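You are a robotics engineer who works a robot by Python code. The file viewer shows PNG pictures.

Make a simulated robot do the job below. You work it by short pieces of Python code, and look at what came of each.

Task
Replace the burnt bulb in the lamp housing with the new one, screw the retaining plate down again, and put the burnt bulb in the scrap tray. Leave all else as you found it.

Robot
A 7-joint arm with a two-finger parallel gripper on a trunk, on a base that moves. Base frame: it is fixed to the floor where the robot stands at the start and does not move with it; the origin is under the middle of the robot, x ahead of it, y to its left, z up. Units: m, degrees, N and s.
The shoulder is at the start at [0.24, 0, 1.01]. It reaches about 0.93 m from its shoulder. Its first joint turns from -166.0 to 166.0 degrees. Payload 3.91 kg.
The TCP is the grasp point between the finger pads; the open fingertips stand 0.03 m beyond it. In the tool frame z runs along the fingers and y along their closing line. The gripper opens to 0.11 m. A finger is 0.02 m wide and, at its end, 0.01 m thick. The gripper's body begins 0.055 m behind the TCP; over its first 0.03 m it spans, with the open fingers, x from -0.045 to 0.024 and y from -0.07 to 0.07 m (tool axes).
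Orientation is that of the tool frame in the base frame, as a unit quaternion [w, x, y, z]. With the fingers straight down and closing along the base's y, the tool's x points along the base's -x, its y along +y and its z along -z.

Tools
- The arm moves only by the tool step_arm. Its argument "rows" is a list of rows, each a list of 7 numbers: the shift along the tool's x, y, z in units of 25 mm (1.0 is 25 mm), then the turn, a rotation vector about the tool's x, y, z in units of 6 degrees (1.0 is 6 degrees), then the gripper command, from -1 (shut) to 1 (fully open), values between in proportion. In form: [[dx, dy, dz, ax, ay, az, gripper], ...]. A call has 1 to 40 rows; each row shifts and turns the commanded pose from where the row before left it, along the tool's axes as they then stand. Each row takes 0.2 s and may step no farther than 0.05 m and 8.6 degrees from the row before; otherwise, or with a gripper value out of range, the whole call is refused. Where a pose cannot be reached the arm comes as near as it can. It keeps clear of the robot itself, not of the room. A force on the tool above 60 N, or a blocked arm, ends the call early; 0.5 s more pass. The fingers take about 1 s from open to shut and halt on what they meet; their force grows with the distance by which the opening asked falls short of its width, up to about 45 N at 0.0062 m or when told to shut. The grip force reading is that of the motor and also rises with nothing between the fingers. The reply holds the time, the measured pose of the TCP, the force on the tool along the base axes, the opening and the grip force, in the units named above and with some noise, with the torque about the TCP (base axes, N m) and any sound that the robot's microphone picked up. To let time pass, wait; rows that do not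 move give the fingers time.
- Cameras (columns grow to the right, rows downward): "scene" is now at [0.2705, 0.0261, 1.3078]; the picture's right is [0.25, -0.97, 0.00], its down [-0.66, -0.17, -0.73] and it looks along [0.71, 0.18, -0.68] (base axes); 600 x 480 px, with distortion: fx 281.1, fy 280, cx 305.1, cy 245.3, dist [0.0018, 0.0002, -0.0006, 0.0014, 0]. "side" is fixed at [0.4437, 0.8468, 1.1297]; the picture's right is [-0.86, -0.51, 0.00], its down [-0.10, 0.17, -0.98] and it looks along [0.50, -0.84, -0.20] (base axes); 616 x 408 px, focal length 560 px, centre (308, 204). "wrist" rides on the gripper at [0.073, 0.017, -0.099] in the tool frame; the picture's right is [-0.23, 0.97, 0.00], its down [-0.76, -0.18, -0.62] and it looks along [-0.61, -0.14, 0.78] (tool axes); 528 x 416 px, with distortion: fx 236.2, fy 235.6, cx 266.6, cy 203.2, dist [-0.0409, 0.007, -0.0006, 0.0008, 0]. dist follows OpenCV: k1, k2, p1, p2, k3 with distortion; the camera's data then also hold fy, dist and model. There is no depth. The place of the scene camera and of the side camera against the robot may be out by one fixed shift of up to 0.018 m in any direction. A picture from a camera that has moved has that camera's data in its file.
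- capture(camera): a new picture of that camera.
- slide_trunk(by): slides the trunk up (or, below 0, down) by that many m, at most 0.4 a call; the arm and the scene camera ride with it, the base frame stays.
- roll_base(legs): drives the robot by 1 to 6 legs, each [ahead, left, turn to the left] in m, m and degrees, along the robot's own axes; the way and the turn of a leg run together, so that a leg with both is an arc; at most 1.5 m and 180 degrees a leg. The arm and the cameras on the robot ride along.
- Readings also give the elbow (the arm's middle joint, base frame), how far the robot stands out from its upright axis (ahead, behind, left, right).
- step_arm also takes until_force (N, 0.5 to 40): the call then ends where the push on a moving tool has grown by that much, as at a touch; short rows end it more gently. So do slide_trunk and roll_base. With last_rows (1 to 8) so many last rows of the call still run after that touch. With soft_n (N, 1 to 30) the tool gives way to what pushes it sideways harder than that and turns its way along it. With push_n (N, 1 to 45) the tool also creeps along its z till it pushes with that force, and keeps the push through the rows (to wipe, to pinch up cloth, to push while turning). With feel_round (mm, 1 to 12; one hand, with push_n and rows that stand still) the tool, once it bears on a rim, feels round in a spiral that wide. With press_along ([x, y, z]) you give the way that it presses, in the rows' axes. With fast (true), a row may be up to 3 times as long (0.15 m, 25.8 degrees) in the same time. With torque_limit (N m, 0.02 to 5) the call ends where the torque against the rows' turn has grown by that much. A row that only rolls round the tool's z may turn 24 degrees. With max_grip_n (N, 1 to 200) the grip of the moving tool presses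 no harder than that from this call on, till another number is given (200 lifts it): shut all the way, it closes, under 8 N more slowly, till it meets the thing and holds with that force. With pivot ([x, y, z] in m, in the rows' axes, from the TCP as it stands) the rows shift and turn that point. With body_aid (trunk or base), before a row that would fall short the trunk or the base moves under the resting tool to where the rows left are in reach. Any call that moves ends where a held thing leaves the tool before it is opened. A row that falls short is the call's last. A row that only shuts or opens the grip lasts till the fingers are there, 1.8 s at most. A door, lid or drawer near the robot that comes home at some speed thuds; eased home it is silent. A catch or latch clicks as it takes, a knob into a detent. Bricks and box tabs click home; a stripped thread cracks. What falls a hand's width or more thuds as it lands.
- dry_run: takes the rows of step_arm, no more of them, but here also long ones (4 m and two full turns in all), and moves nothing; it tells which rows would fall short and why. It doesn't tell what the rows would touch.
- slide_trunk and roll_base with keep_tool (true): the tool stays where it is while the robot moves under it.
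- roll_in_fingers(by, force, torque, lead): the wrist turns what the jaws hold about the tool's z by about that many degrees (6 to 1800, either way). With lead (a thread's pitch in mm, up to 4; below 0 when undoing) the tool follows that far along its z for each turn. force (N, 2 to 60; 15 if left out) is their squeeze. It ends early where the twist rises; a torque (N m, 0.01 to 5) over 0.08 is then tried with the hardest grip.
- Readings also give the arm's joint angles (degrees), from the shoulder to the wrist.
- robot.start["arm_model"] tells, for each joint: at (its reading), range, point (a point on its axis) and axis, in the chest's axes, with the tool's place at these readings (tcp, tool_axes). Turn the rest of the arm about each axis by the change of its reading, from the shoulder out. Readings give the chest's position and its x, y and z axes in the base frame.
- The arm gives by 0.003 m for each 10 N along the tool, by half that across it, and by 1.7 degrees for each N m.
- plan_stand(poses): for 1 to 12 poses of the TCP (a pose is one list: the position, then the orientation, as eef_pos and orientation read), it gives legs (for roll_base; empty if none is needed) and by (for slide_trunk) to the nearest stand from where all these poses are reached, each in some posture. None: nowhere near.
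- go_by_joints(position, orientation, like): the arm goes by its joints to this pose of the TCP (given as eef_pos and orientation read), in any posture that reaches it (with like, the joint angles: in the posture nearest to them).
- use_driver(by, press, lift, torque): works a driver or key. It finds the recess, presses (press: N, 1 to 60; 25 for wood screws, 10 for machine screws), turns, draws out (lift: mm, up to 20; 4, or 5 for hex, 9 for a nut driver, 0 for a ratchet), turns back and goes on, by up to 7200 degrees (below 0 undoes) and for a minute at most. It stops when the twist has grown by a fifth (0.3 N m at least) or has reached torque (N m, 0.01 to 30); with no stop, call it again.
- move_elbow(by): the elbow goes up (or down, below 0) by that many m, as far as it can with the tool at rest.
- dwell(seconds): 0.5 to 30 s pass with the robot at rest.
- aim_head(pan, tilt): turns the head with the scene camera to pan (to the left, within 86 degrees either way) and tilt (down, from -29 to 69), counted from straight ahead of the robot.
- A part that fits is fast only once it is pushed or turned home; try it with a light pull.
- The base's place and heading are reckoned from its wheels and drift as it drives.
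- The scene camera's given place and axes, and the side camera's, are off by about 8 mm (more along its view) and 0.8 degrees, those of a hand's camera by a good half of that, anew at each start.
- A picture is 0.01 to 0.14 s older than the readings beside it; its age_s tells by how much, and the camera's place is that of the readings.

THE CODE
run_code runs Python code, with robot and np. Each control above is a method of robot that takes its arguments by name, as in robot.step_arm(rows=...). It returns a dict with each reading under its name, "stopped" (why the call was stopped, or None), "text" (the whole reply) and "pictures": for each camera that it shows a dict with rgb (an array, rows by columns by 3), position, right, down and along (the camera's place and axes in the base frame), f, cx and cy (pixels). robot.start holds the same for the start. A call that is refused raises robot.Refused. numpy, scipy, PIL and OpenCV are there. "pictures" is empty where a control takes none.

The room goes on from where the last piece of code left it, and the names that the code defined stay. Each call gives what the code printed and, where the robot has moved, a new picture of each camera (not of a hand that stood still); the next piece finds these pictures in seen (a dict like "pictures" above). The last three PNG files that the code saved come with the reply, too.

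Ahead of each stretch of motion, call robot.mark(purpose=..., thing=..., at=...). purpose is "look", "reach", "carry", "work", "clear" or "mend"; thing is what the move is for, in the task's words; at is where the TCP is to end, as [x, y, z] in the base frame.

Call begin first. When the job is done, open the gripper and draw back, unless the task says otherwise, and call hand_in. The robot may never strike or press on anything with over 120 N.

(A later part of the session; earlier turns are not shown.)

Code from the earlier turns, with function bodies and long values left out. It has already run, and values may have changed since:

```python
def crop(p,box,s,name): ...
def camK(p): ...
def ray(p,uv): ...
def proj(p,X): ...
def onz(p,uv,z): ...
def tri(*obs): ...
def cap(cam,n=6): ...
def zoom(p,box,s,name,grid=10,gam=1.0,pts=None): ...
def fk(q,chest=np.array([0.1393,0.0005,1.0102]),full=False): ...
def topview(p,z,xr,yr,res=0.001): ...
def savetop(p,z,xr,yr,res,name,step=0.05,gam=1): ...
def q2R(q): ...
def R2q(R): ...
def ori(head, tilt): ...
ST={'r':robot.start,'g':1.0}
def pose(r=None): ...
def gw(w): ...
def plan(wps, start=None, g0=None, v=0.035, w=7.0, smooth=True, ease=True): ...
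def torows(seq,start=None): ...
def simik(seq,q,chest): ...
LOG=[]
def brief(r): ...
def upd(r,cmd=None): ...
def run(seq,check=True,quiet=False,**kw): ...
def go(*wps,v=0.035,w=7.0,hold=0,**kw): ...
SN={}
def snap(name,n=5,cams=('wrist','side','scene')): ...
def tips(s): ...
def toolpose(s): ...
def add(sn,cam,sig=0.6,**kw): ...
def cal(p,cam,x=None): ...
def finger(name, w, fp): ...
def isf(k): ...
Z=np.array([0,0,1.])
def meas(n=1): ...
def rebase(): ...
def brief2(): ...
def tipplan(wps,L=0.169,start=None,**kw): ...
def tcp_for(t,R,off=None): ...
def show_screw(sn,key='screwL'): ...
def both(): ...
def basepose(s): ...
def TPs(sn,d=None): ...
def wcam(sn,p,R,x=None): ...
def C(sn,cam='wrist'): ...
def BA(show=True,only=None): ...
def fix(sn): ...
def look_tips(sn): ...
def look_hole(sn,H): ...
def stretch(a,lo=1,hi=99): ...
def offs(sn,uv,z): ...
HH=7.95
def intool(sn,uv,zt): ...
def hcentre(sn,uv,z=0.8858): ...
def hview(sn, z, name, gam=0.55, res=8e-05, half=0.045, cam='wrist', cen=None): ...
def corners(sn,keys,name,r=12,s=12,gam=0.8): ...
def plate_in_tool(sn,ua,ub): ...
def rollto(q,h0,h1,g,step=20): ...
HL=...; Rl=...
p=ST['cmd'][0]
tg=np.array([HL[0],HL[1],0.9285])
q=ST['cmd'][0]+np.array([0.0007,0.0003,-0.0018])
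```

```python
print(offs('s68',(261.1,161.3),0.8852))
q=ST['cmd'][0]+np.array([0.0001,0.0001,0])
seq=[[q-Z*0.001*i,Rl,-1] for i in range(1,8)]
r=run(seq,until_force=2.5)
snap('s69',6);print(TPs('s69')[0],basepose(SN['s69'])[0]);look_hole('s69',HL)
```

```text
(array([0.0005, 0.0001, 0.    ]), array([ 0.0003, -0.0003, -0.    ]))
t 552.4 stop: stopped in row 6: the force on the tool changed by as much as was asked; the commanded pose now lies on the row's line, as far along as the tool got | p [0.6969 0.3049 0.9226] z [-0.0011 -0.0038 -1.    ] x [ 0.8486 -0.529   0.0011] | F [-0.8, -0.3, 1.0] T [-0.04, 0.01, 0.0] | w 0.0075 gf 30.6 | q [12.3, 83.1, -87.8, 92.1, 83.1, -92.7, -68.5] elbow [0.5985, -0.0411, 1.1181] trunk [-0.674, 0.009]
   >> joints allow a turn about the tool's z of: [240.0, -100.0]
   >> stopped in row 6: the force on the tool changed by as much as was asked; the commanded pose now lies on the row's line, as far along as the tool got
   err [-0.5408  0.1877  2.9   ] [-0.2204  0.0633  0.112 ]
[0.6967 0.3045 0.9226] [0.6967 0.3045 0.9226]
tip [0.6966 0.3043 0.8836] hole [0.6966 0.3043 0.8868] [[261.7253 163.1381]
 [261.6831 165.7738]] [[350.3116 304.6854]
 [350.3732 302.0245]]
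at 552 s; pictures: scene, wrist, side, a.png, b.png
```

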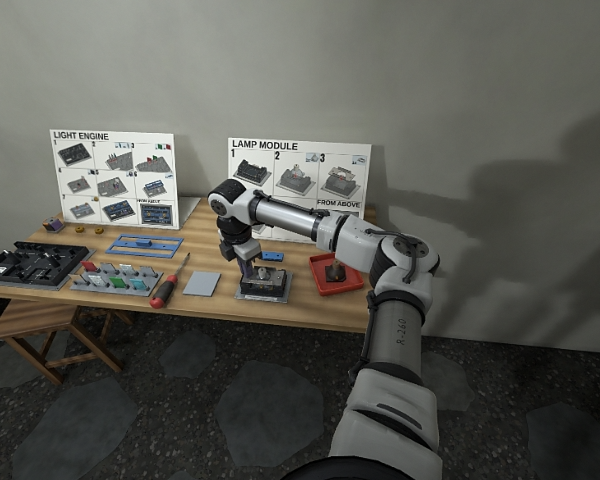

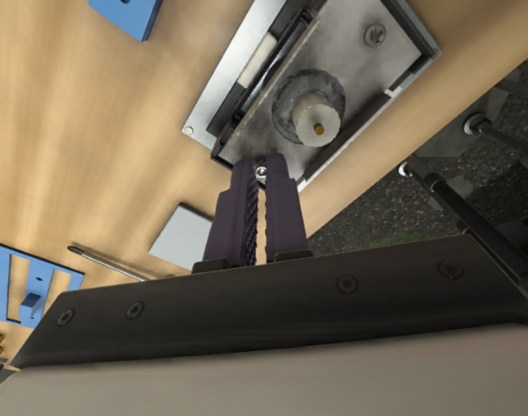

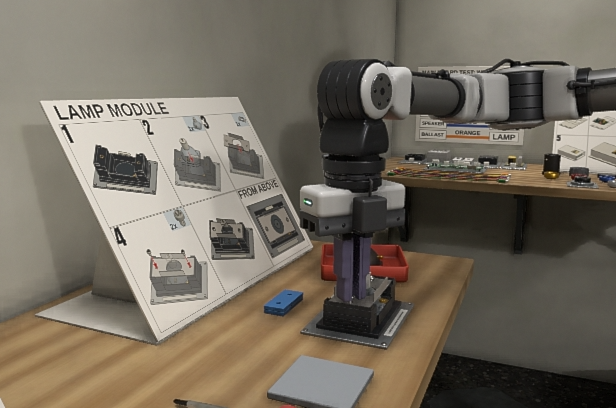

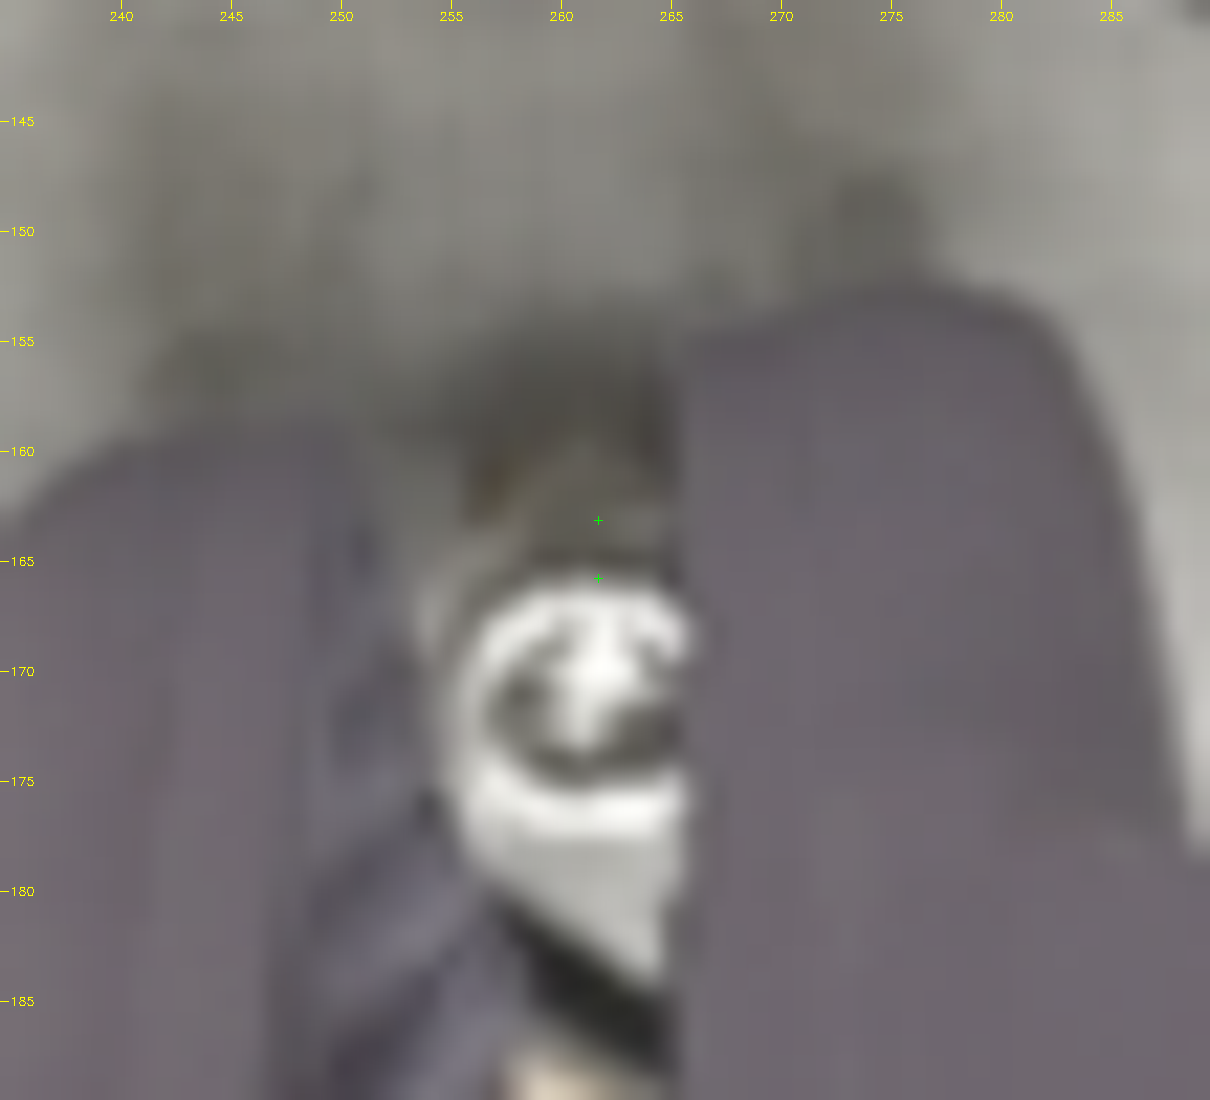

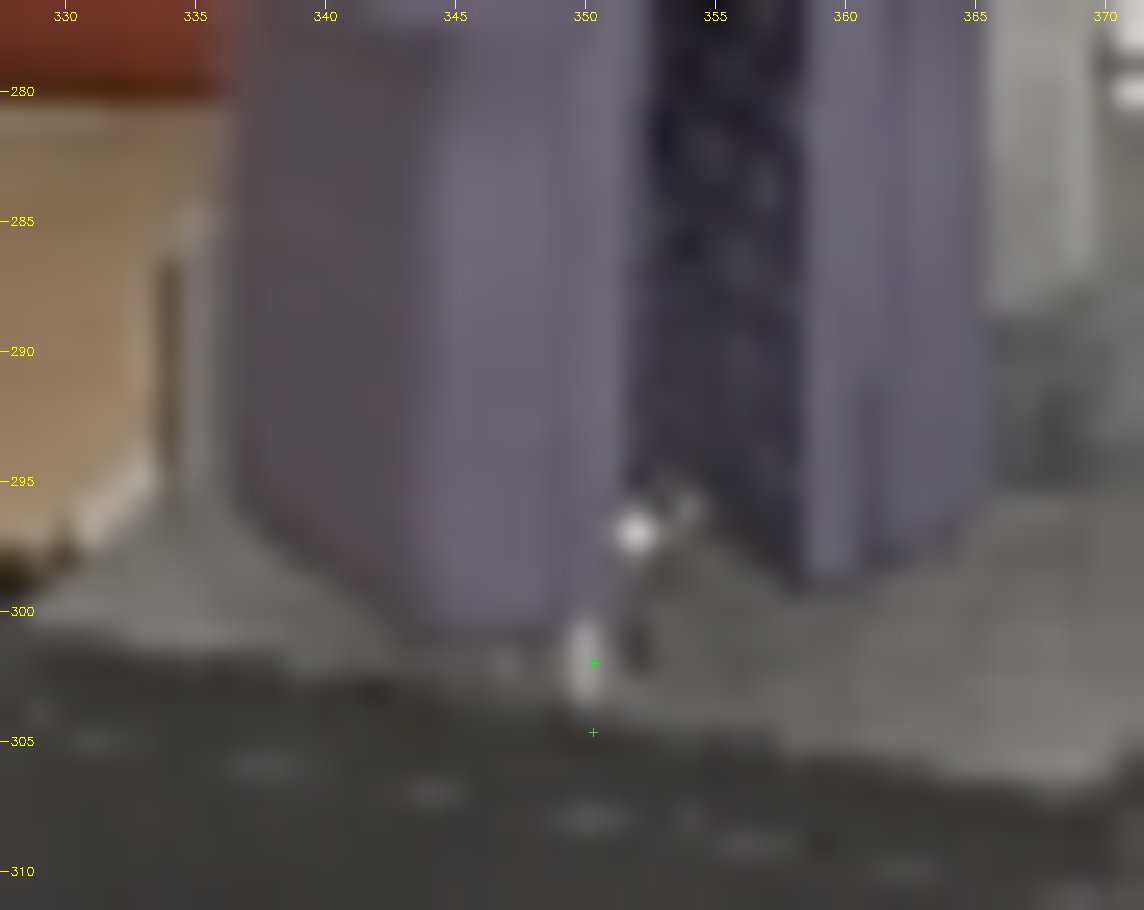

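```python
for i,l in enumerate(LOG):
    t=l['text']
    if 'roll' in t or 'stroke' in t or (i+1<len(LOG) and ('roll' in LOG[i+1]['text'])):
        known=['eef_pos','time_s','joint angles','elbow']
        ex=[x for x in t.split('\n') if not any(x.startswith(k) for k in ['orientation','ft_force','wrist_torque','width','gripper_force','trunk travel','robot x','stands out','chest','head pan','mean force'])]
        print(i,' | '.join(ex))
```

```text
27 time_s: 143.7 | eef_pos: [0.6975, 0.3042, 0.9208] | joint angles: [12.6, 84.0, -89.5, 92.3, 83.8, -90.7, 21.7] | elbow: [0.6, -0.044, 1.1266] | joints allow a turn about the tool's z of: [160.0, -190.0]
28 time_s: 199.3 | eef_pos: [0.6966, 0.3051, 0.9224] | joint angles: [5.7, 58.0, -60.7, 92.8, 55.0, -115.2, 11.7] | elbow: [0.5556, -0.0001, 0.9875] | fingers rolled: -720.0 | strokes: 6
30 time_s: 201.9 | eef_pos: [0.6984, 0.3043, 0.9215] | joint angles: [11.2, 97.4, -102.2, 91.9, 97.2, -77.7, 21.0] | elbow: [0.5971, -0.0348, 1.2011] | joints allow a turn about the tool's z of: [150.0, -190.0]
31 time_s: 246.5 | eef_pos: [0.6974, 0.3054, 0.9284] | joint angles: [11.6, 77.8, -82.1, 92.0, 77.8, -98.6, -149.8] | elbow: [0.5921, -0.0377, 1.088] | fingers rolled: -710.0 | strokes: 5 | stopped: it has come off its thread and is still held
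38 time_s: 262.2 | eef_pos: [0.7088, 0.2224, 0.9198] | joint angles: [20.1, 108.2, -110.6, 99.2, 106.0, -67.9, 14.7] | elbow: [0.5756, -0.0861, 1.2511] | joints allow a turn about the tool's z of: [160.0, -190.0]
39 time_s: 331.5 | eef_pos: [0.7086, 0.2206, 0.9216] | joint angles: [23.1, 74.6, -79.7, 99.6, 75.7, -103.0, -155.3] | elbow: [0.5739, -0.106, 1.0579] | fingers rolled: -1070.0 | strokes: 7
40 time_s: 382.6 | eef_pos: [0.7088, 0.2214, 0.9281] | joint angles: [23.8, 81.0, -84.1, 99.8, 81.2, -98.0, -145.1] | elbow: [0.58, -0.113, 1.0938] | fingers rolled: -710.0 | strokes: 5 | stopped: it has come off its thread and is still held
82 time_s: 468.8 | eef_pos: [0.7092, 0.2211, 0.9227] | joint angles: [23.1, 99.3, -102.1, 99.5, 97.5, -76.6, -14.9] | elbow: [0.5803, -0.1063, 1.2081] | joints allow a turn about the tool's z of: [190.0, -150.0]
83 time_s: 537.2 | eef_pos: [0.7095, 0.2217, 0.9194] | joint angles: [19.0, 60.3, -66.3, 98.9, 62.0, -115.2, 149.3] | elbow: [0.5549, -0.0727, 0.9897] | fingers rolled: 1250.0 | strokes: 8
at 552 s; pictures: none, as the robot has not moved
```

```python
robot.mark(purpose='work',thing='left screw',at=[0.6967,0.3044,0.9215])
r=robot.step_arm(rows=[[0,0,0,0,0,1.4,-1]]*26,push_n=3,torque_limit=0.2);upd(r);brief(r)
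snap('s70',6);print(TPs('s70')[0],basepose(SN['s70'])[0]);look_hole('s70',HL)
```

```text
t 558.0 stop: None | p [0.6988 0.3056 0.9222] z [ 0.0037 -0.0051 -1.    ] x [-0.3344  0.9424 -0.0061] | F [0.6, -2.2, 2.3] T [-0.09, -0.06, 0.01] | w 0.0074 gf 29.9 | q [7.4, 62.9, -66.1, 92.1, 61.1, -112.4, 143.5] elbow [0.5666, -0.0084, 1.0098] trunk [-0.674, 0.009]
   >> joints allow a turn about the tool's z of: [30.0, -320.0]
[0.6978 0.3047 0.9224] [0.6978 0.3047 0.9224]
tip [0.698  0.3045 0.8834] hole [0.6966 0.3043 0.8868] [[261.7253 163.1381]
 [259.5208 165.9286]] [[349.2201 304.6191]
 [350.3732 302.0245]]
at 558 s; pictures: scene, wrist, side, a.png, b.png
```

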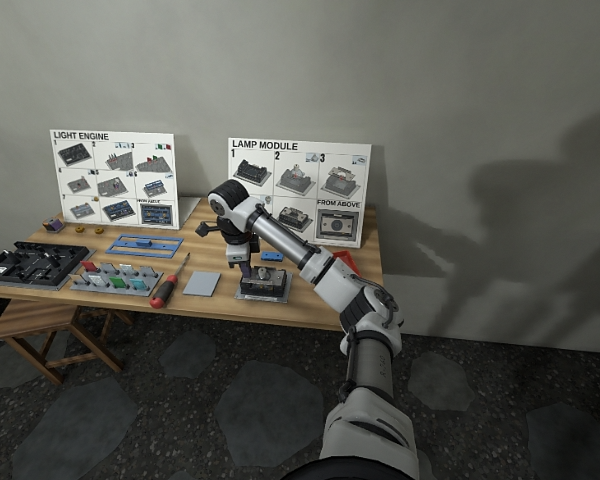

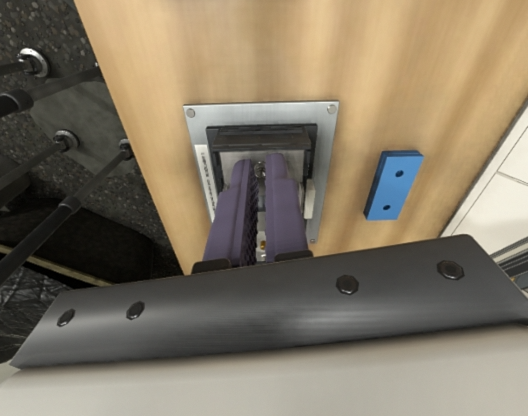

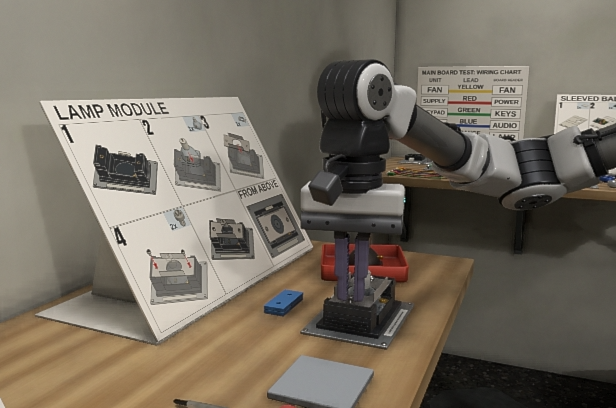

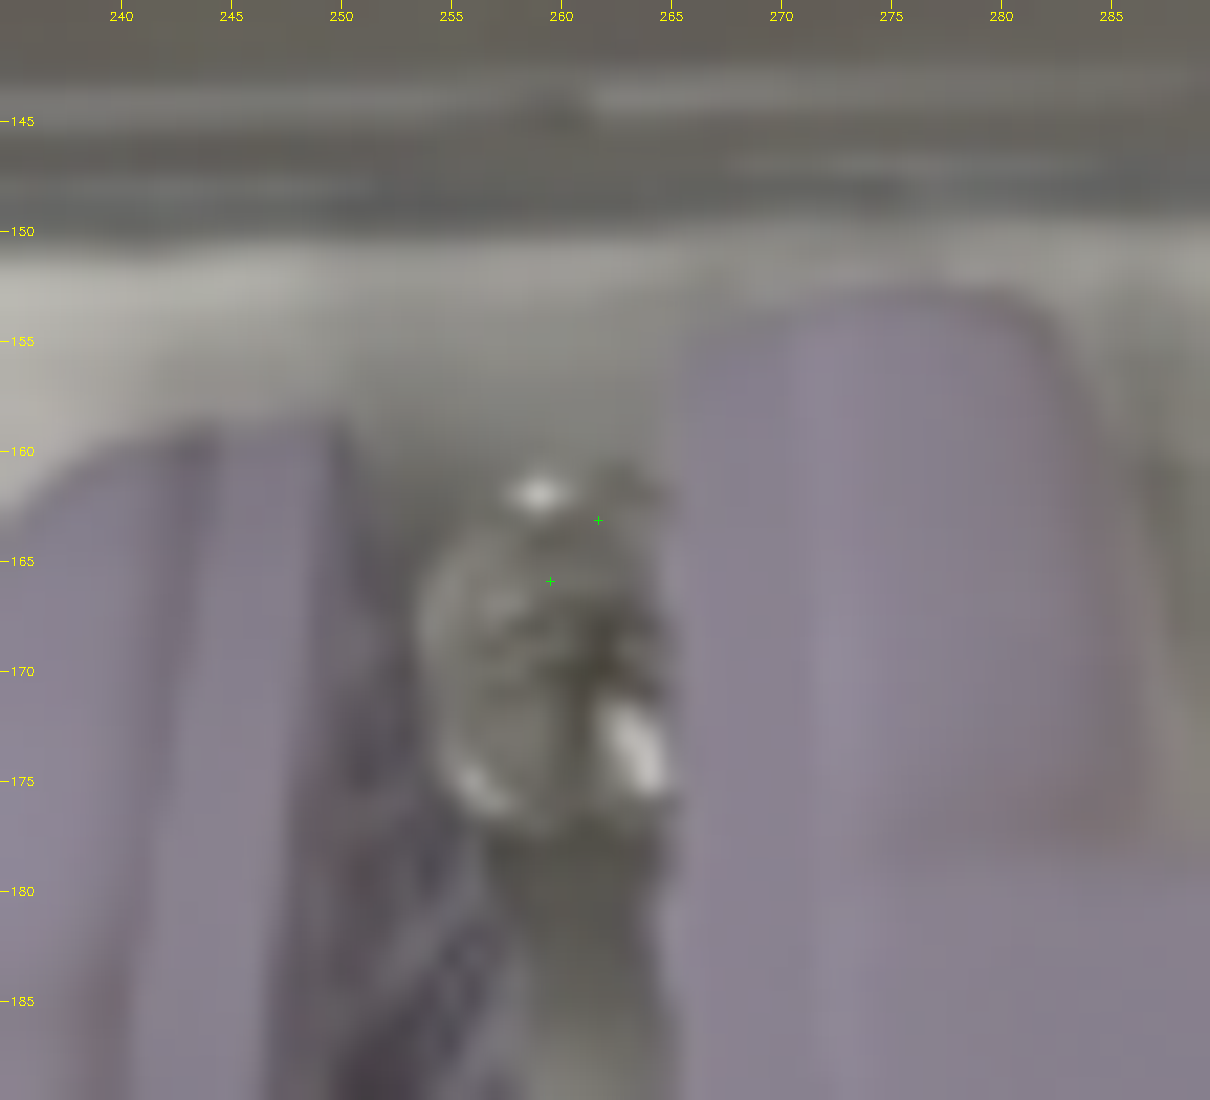

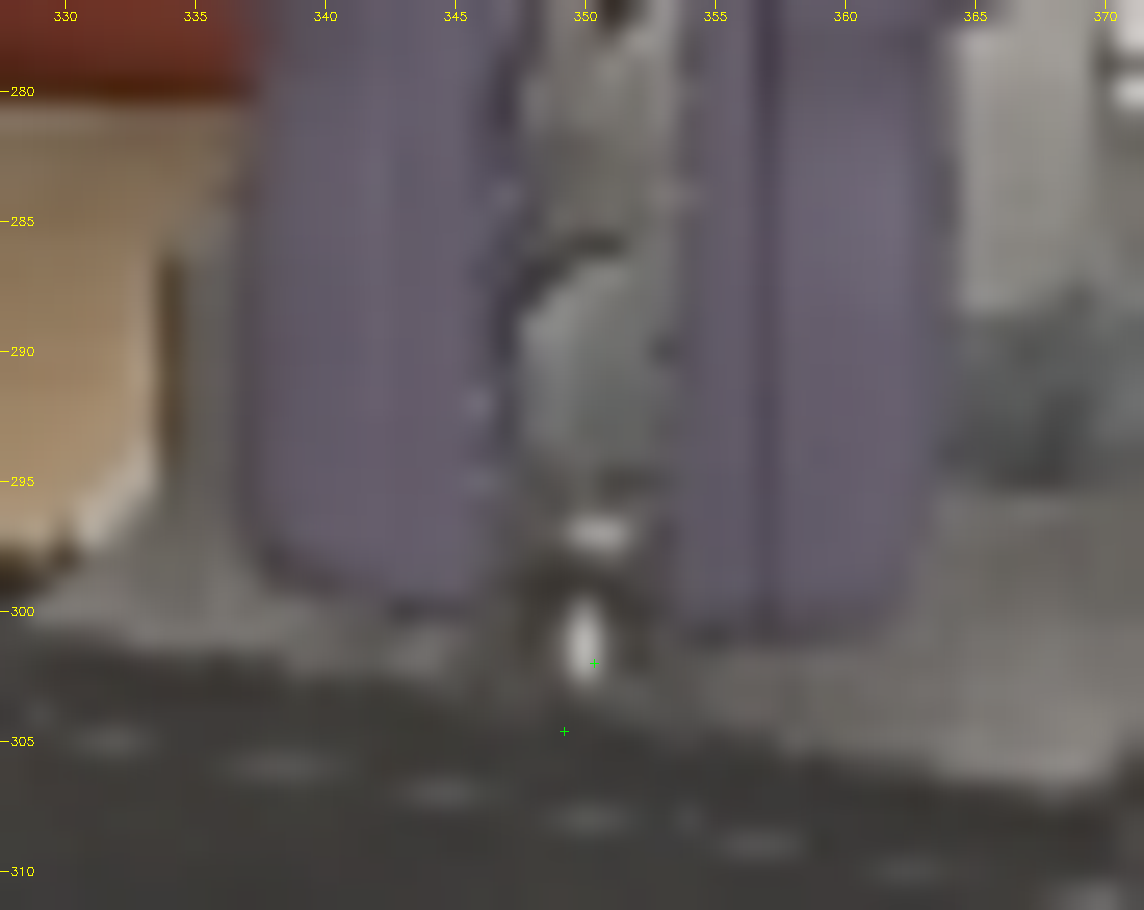

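```python
r=robot.step_arm(rows=[[0,0,0,0,0,0,gw(0.016)]]*2);upd(r);ST['g']=gw(0.016)
r=robot.move_elbow(by=0.22);upd(r);brief(r)
ST['cmd']=both();p,R=ST['cmd']
h0=np.degrees(np.arctan2(-R[1,0],-R[0,0]));print(h0,ori(h0,90)[:,0],R[:,0])
snap('s71',6);print(TPs('s71')[0],basepose(SN['s71'])[0]);look_hole('s71',HL)
```

```text
t 560.7 stop: None | p [0.6976 0.3058 0.92  ] z [ 0.0021 -0.0039 -1.    ] x [-0.3344  0.9424 -0.0044] | F [0.3, -0.1, -0.5] T [0.01, 0.01, 0.01] | w 0.0161 gf 0.1 | q [9.6, 103.1, -107.5, 92.2, 102.8, -72.6, 149.1] elbow [0.5919, -0.0265, 1.2271] trunk [-0.674, 0.009]
-70.48774691967195 [ 0.334  -0.9426  0.    ] [-0.334   0.9426 -0.0041]
[0.6977 0.3053 0.9207] [0.6977 0.3053 0.9207]
tip [0.6978 0.3052 0.8817] hole [0.6966 0.3043 0.8868] [[261.7253 163.1381]
 [259.5815 168.2914]] [[349.0301 306.2099]
 [350.3732 302.0245]]
at 561 s; pictures: scene, wrist, side, a.png, b.png
```

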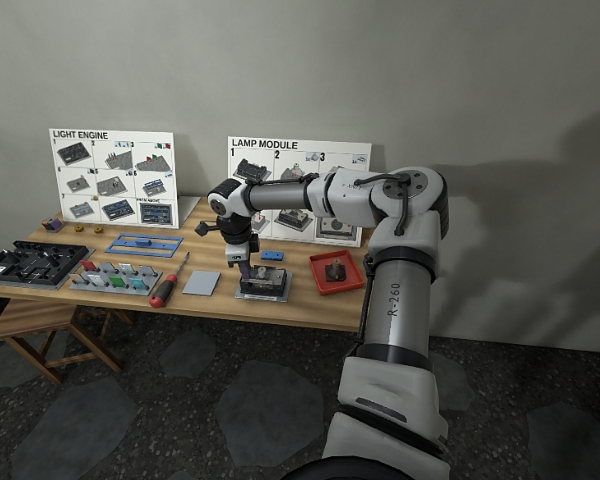

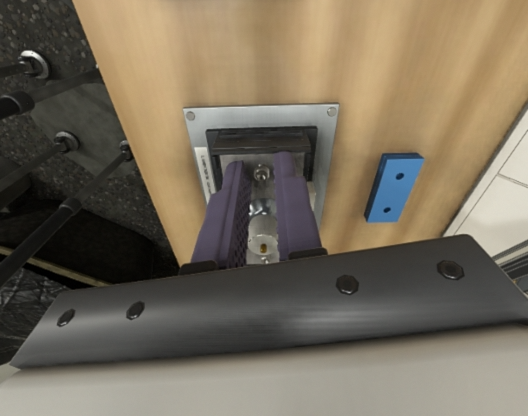

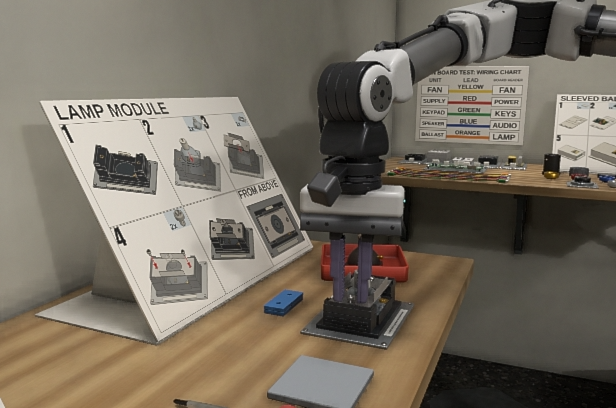

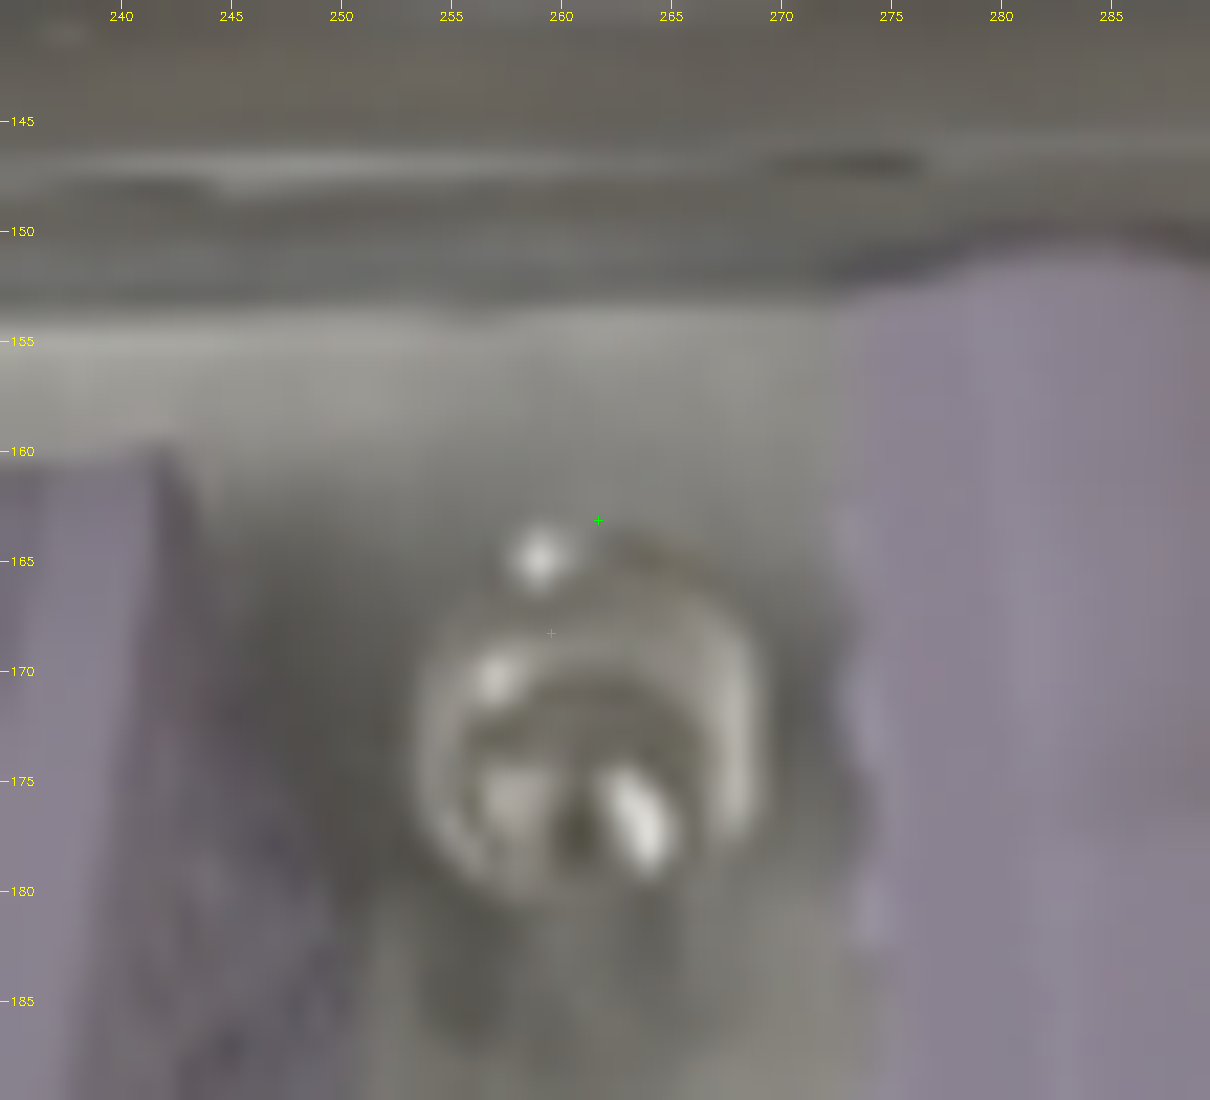

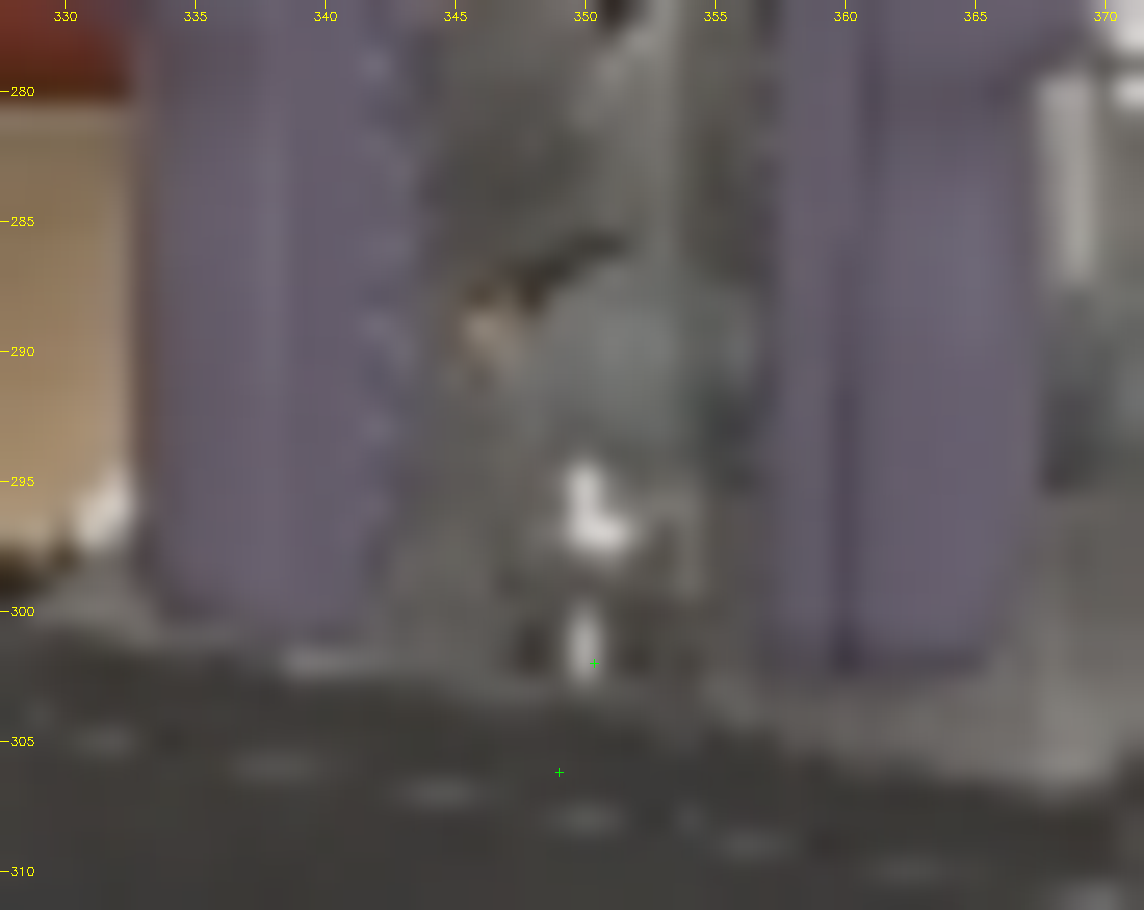

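```python
d,dt=offs('s71',(261.2,175.2),0.8938);print(d,dt)
p,R=ST['cmd'];pa=TPs('s71')[0]
h0=np.degrees(np.arctan2(R[1,0],R[0,0]))-360
print(p,pa,h0)
q=p+0.7*d;q[2]=p[2]+(0.9225-pa[2])
r=run(rollto(q,h0,-90,gw(0.016)),until_force=4)
snap('s72',6);print(TPs('s72')[0],basepose(SN['s72'])[0]);look_hole('s72',HL)
```

```text
[-0.0001 -0.0014  0.    ] [-0.0013 -0.0005  0.    ]
[0.6977 0.3053 0.9207] [0.6977 0.3053 0.9207] -250.48774691967196
t 563.2 stop: None | p [0.6968 0.3044 0.9218] z [-0.0057  0.0028 -1.    ] x [ 0.0056 -1.     -0.0028] | F [0.3, 0.1, -0.1] T [-0.03, -0.03, 0.02] | w 0.0161 gf 0.1 | q [11.6, 96.7, -100.6, 92.1, 96.7, -79.1, -11.0] elbow [0.6005, -0.038, 1.1935] trunk [-0.674, 0.009]
   >> joints allow a turn about the tool's z of: [190.0, -160.0]
   err [-0.8786  0.0797 -0.7   ] [0.1621 0.3242 0.3242]
[0.6973 0.3041 0.9225] [0.6973 0.3041 0.9225]
tip [0.6971 0.3042 0.8835] hole [0.6966 0.3043 0.8868] [[261.7253 163.1381]
 [262.4029 165.859 ]] [[350.0452 304.6209]
 [350.3732 302.0245]]
at 563 s; pictures: scene, wrist, side, a.png, b.png
```

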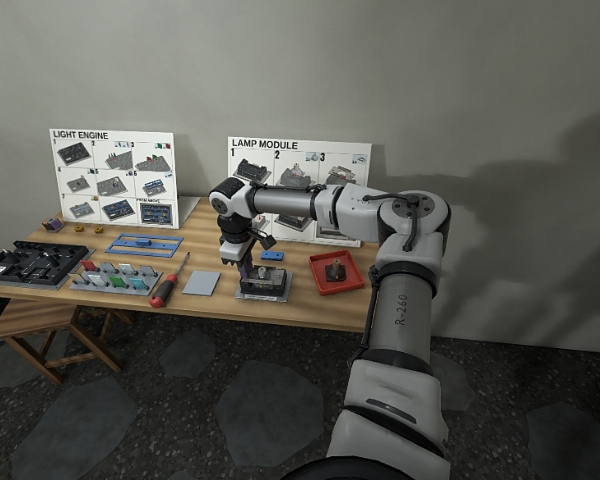

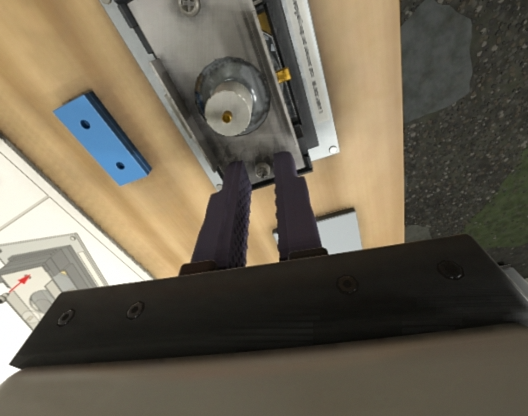

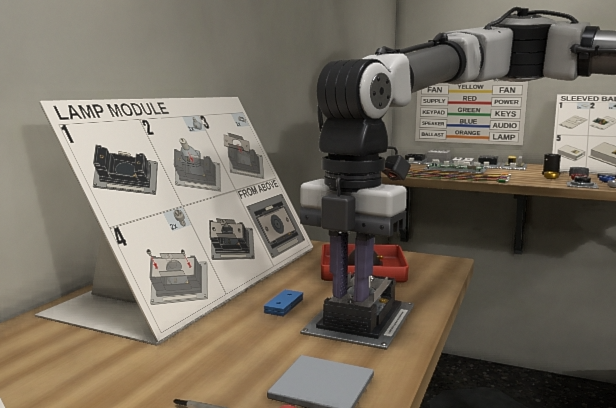

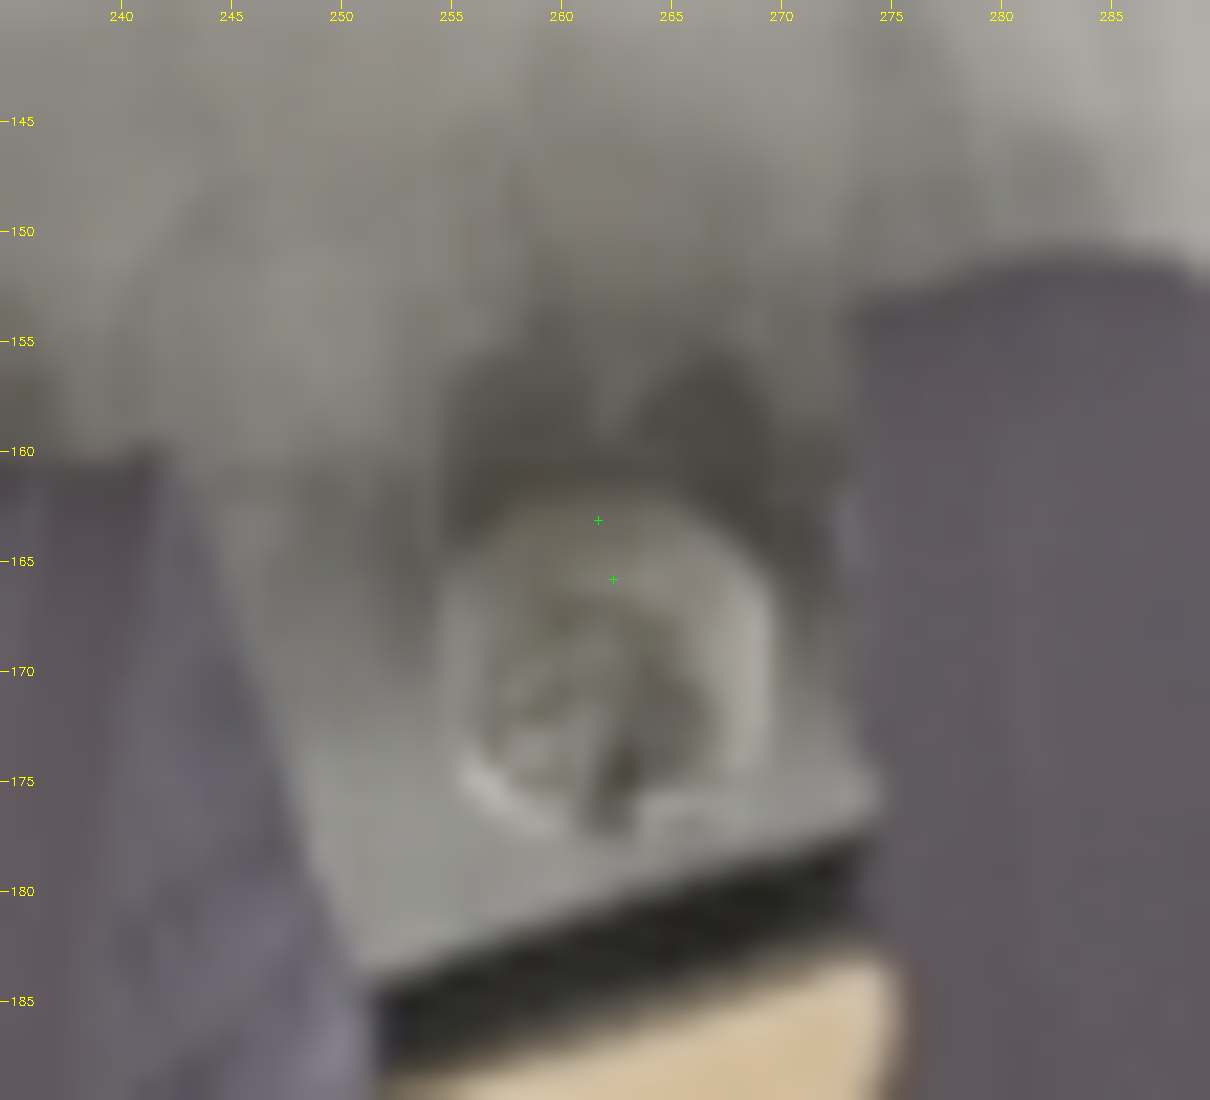

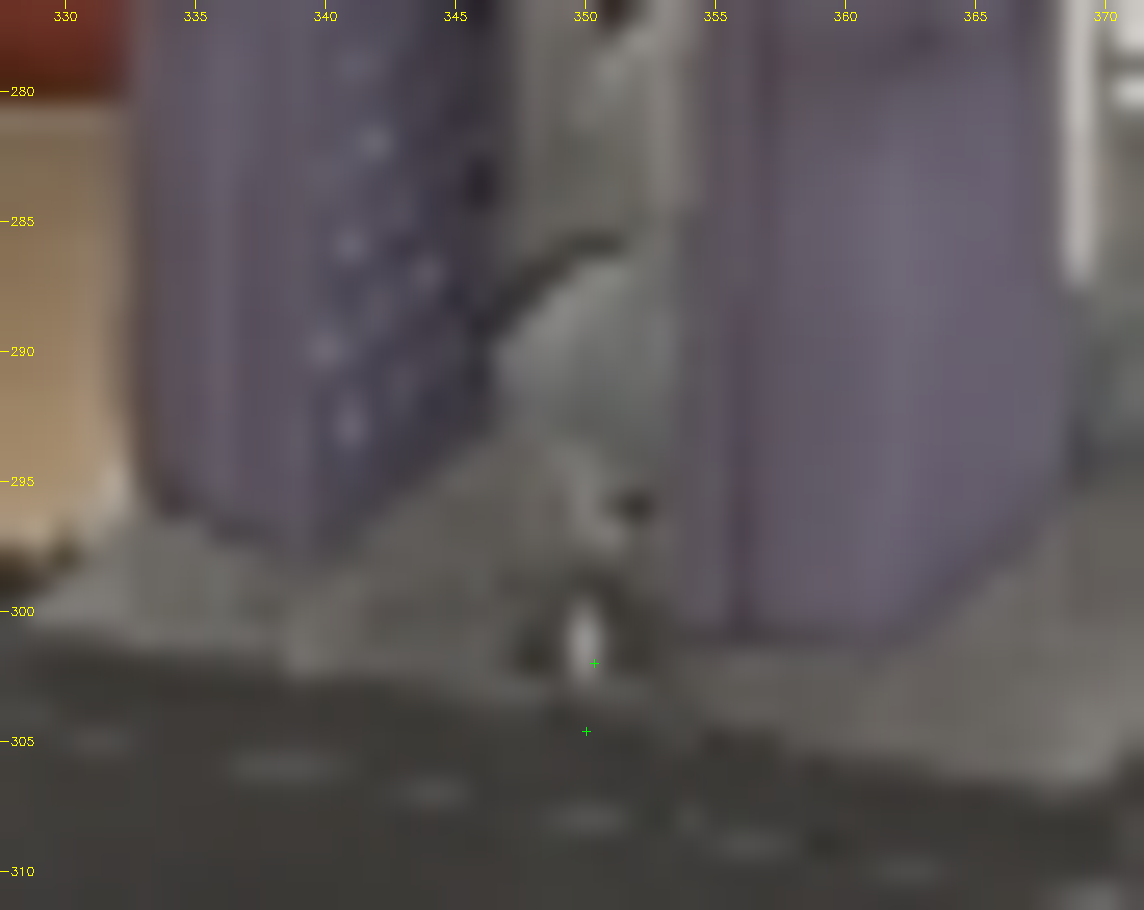

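```python
robot.mark(purpose='work',thing='left screw',at=[0.697,0.3043,0.9207])
r=robot.roll_in_fingers(by=1400,force=15,lead=0.45);upd(r);brief(r)
snap('s73',6);print(TPs('s73')[0],basepose(SN['s73'])[0]);look_hole('s73',HL)
```

```text
t 629.6 stop: None | p [0.6972 0.3045 0.9198] z [-0.0092 -0.0079 -0.9999] x [-0.1761  0.9844 -0.0062] | F [0.0, 0.0, -0.1] T [-0.02, -0.04, -0.01] | w 0.015 gf 0.2 | q [5.8, 60.7, -62.6, 91.4, 58.6, -115.1, 151.2] elbow [0.5631, -0.0002, 0.993] trunk [-0.671, 0.011]
   >> mean force: [-0.03, 0.18, -0.28]
   >> fingers rolled: 1250.0
   >> strokes: 8
[0.6975 0.3045 0.9198] [0.6975 0.3045 0.9198]
tip [0.6971 0.3041 0.8808] hole [0.6966 0.3043 0.8868] [[261.7253 163.1381]
 [260.7631 167.874 ]] [[349.9679 306.7757]
 [350.3732 302.0245]]
at 630 s; pictures: scene, wrist, side, a.png, b.png
```

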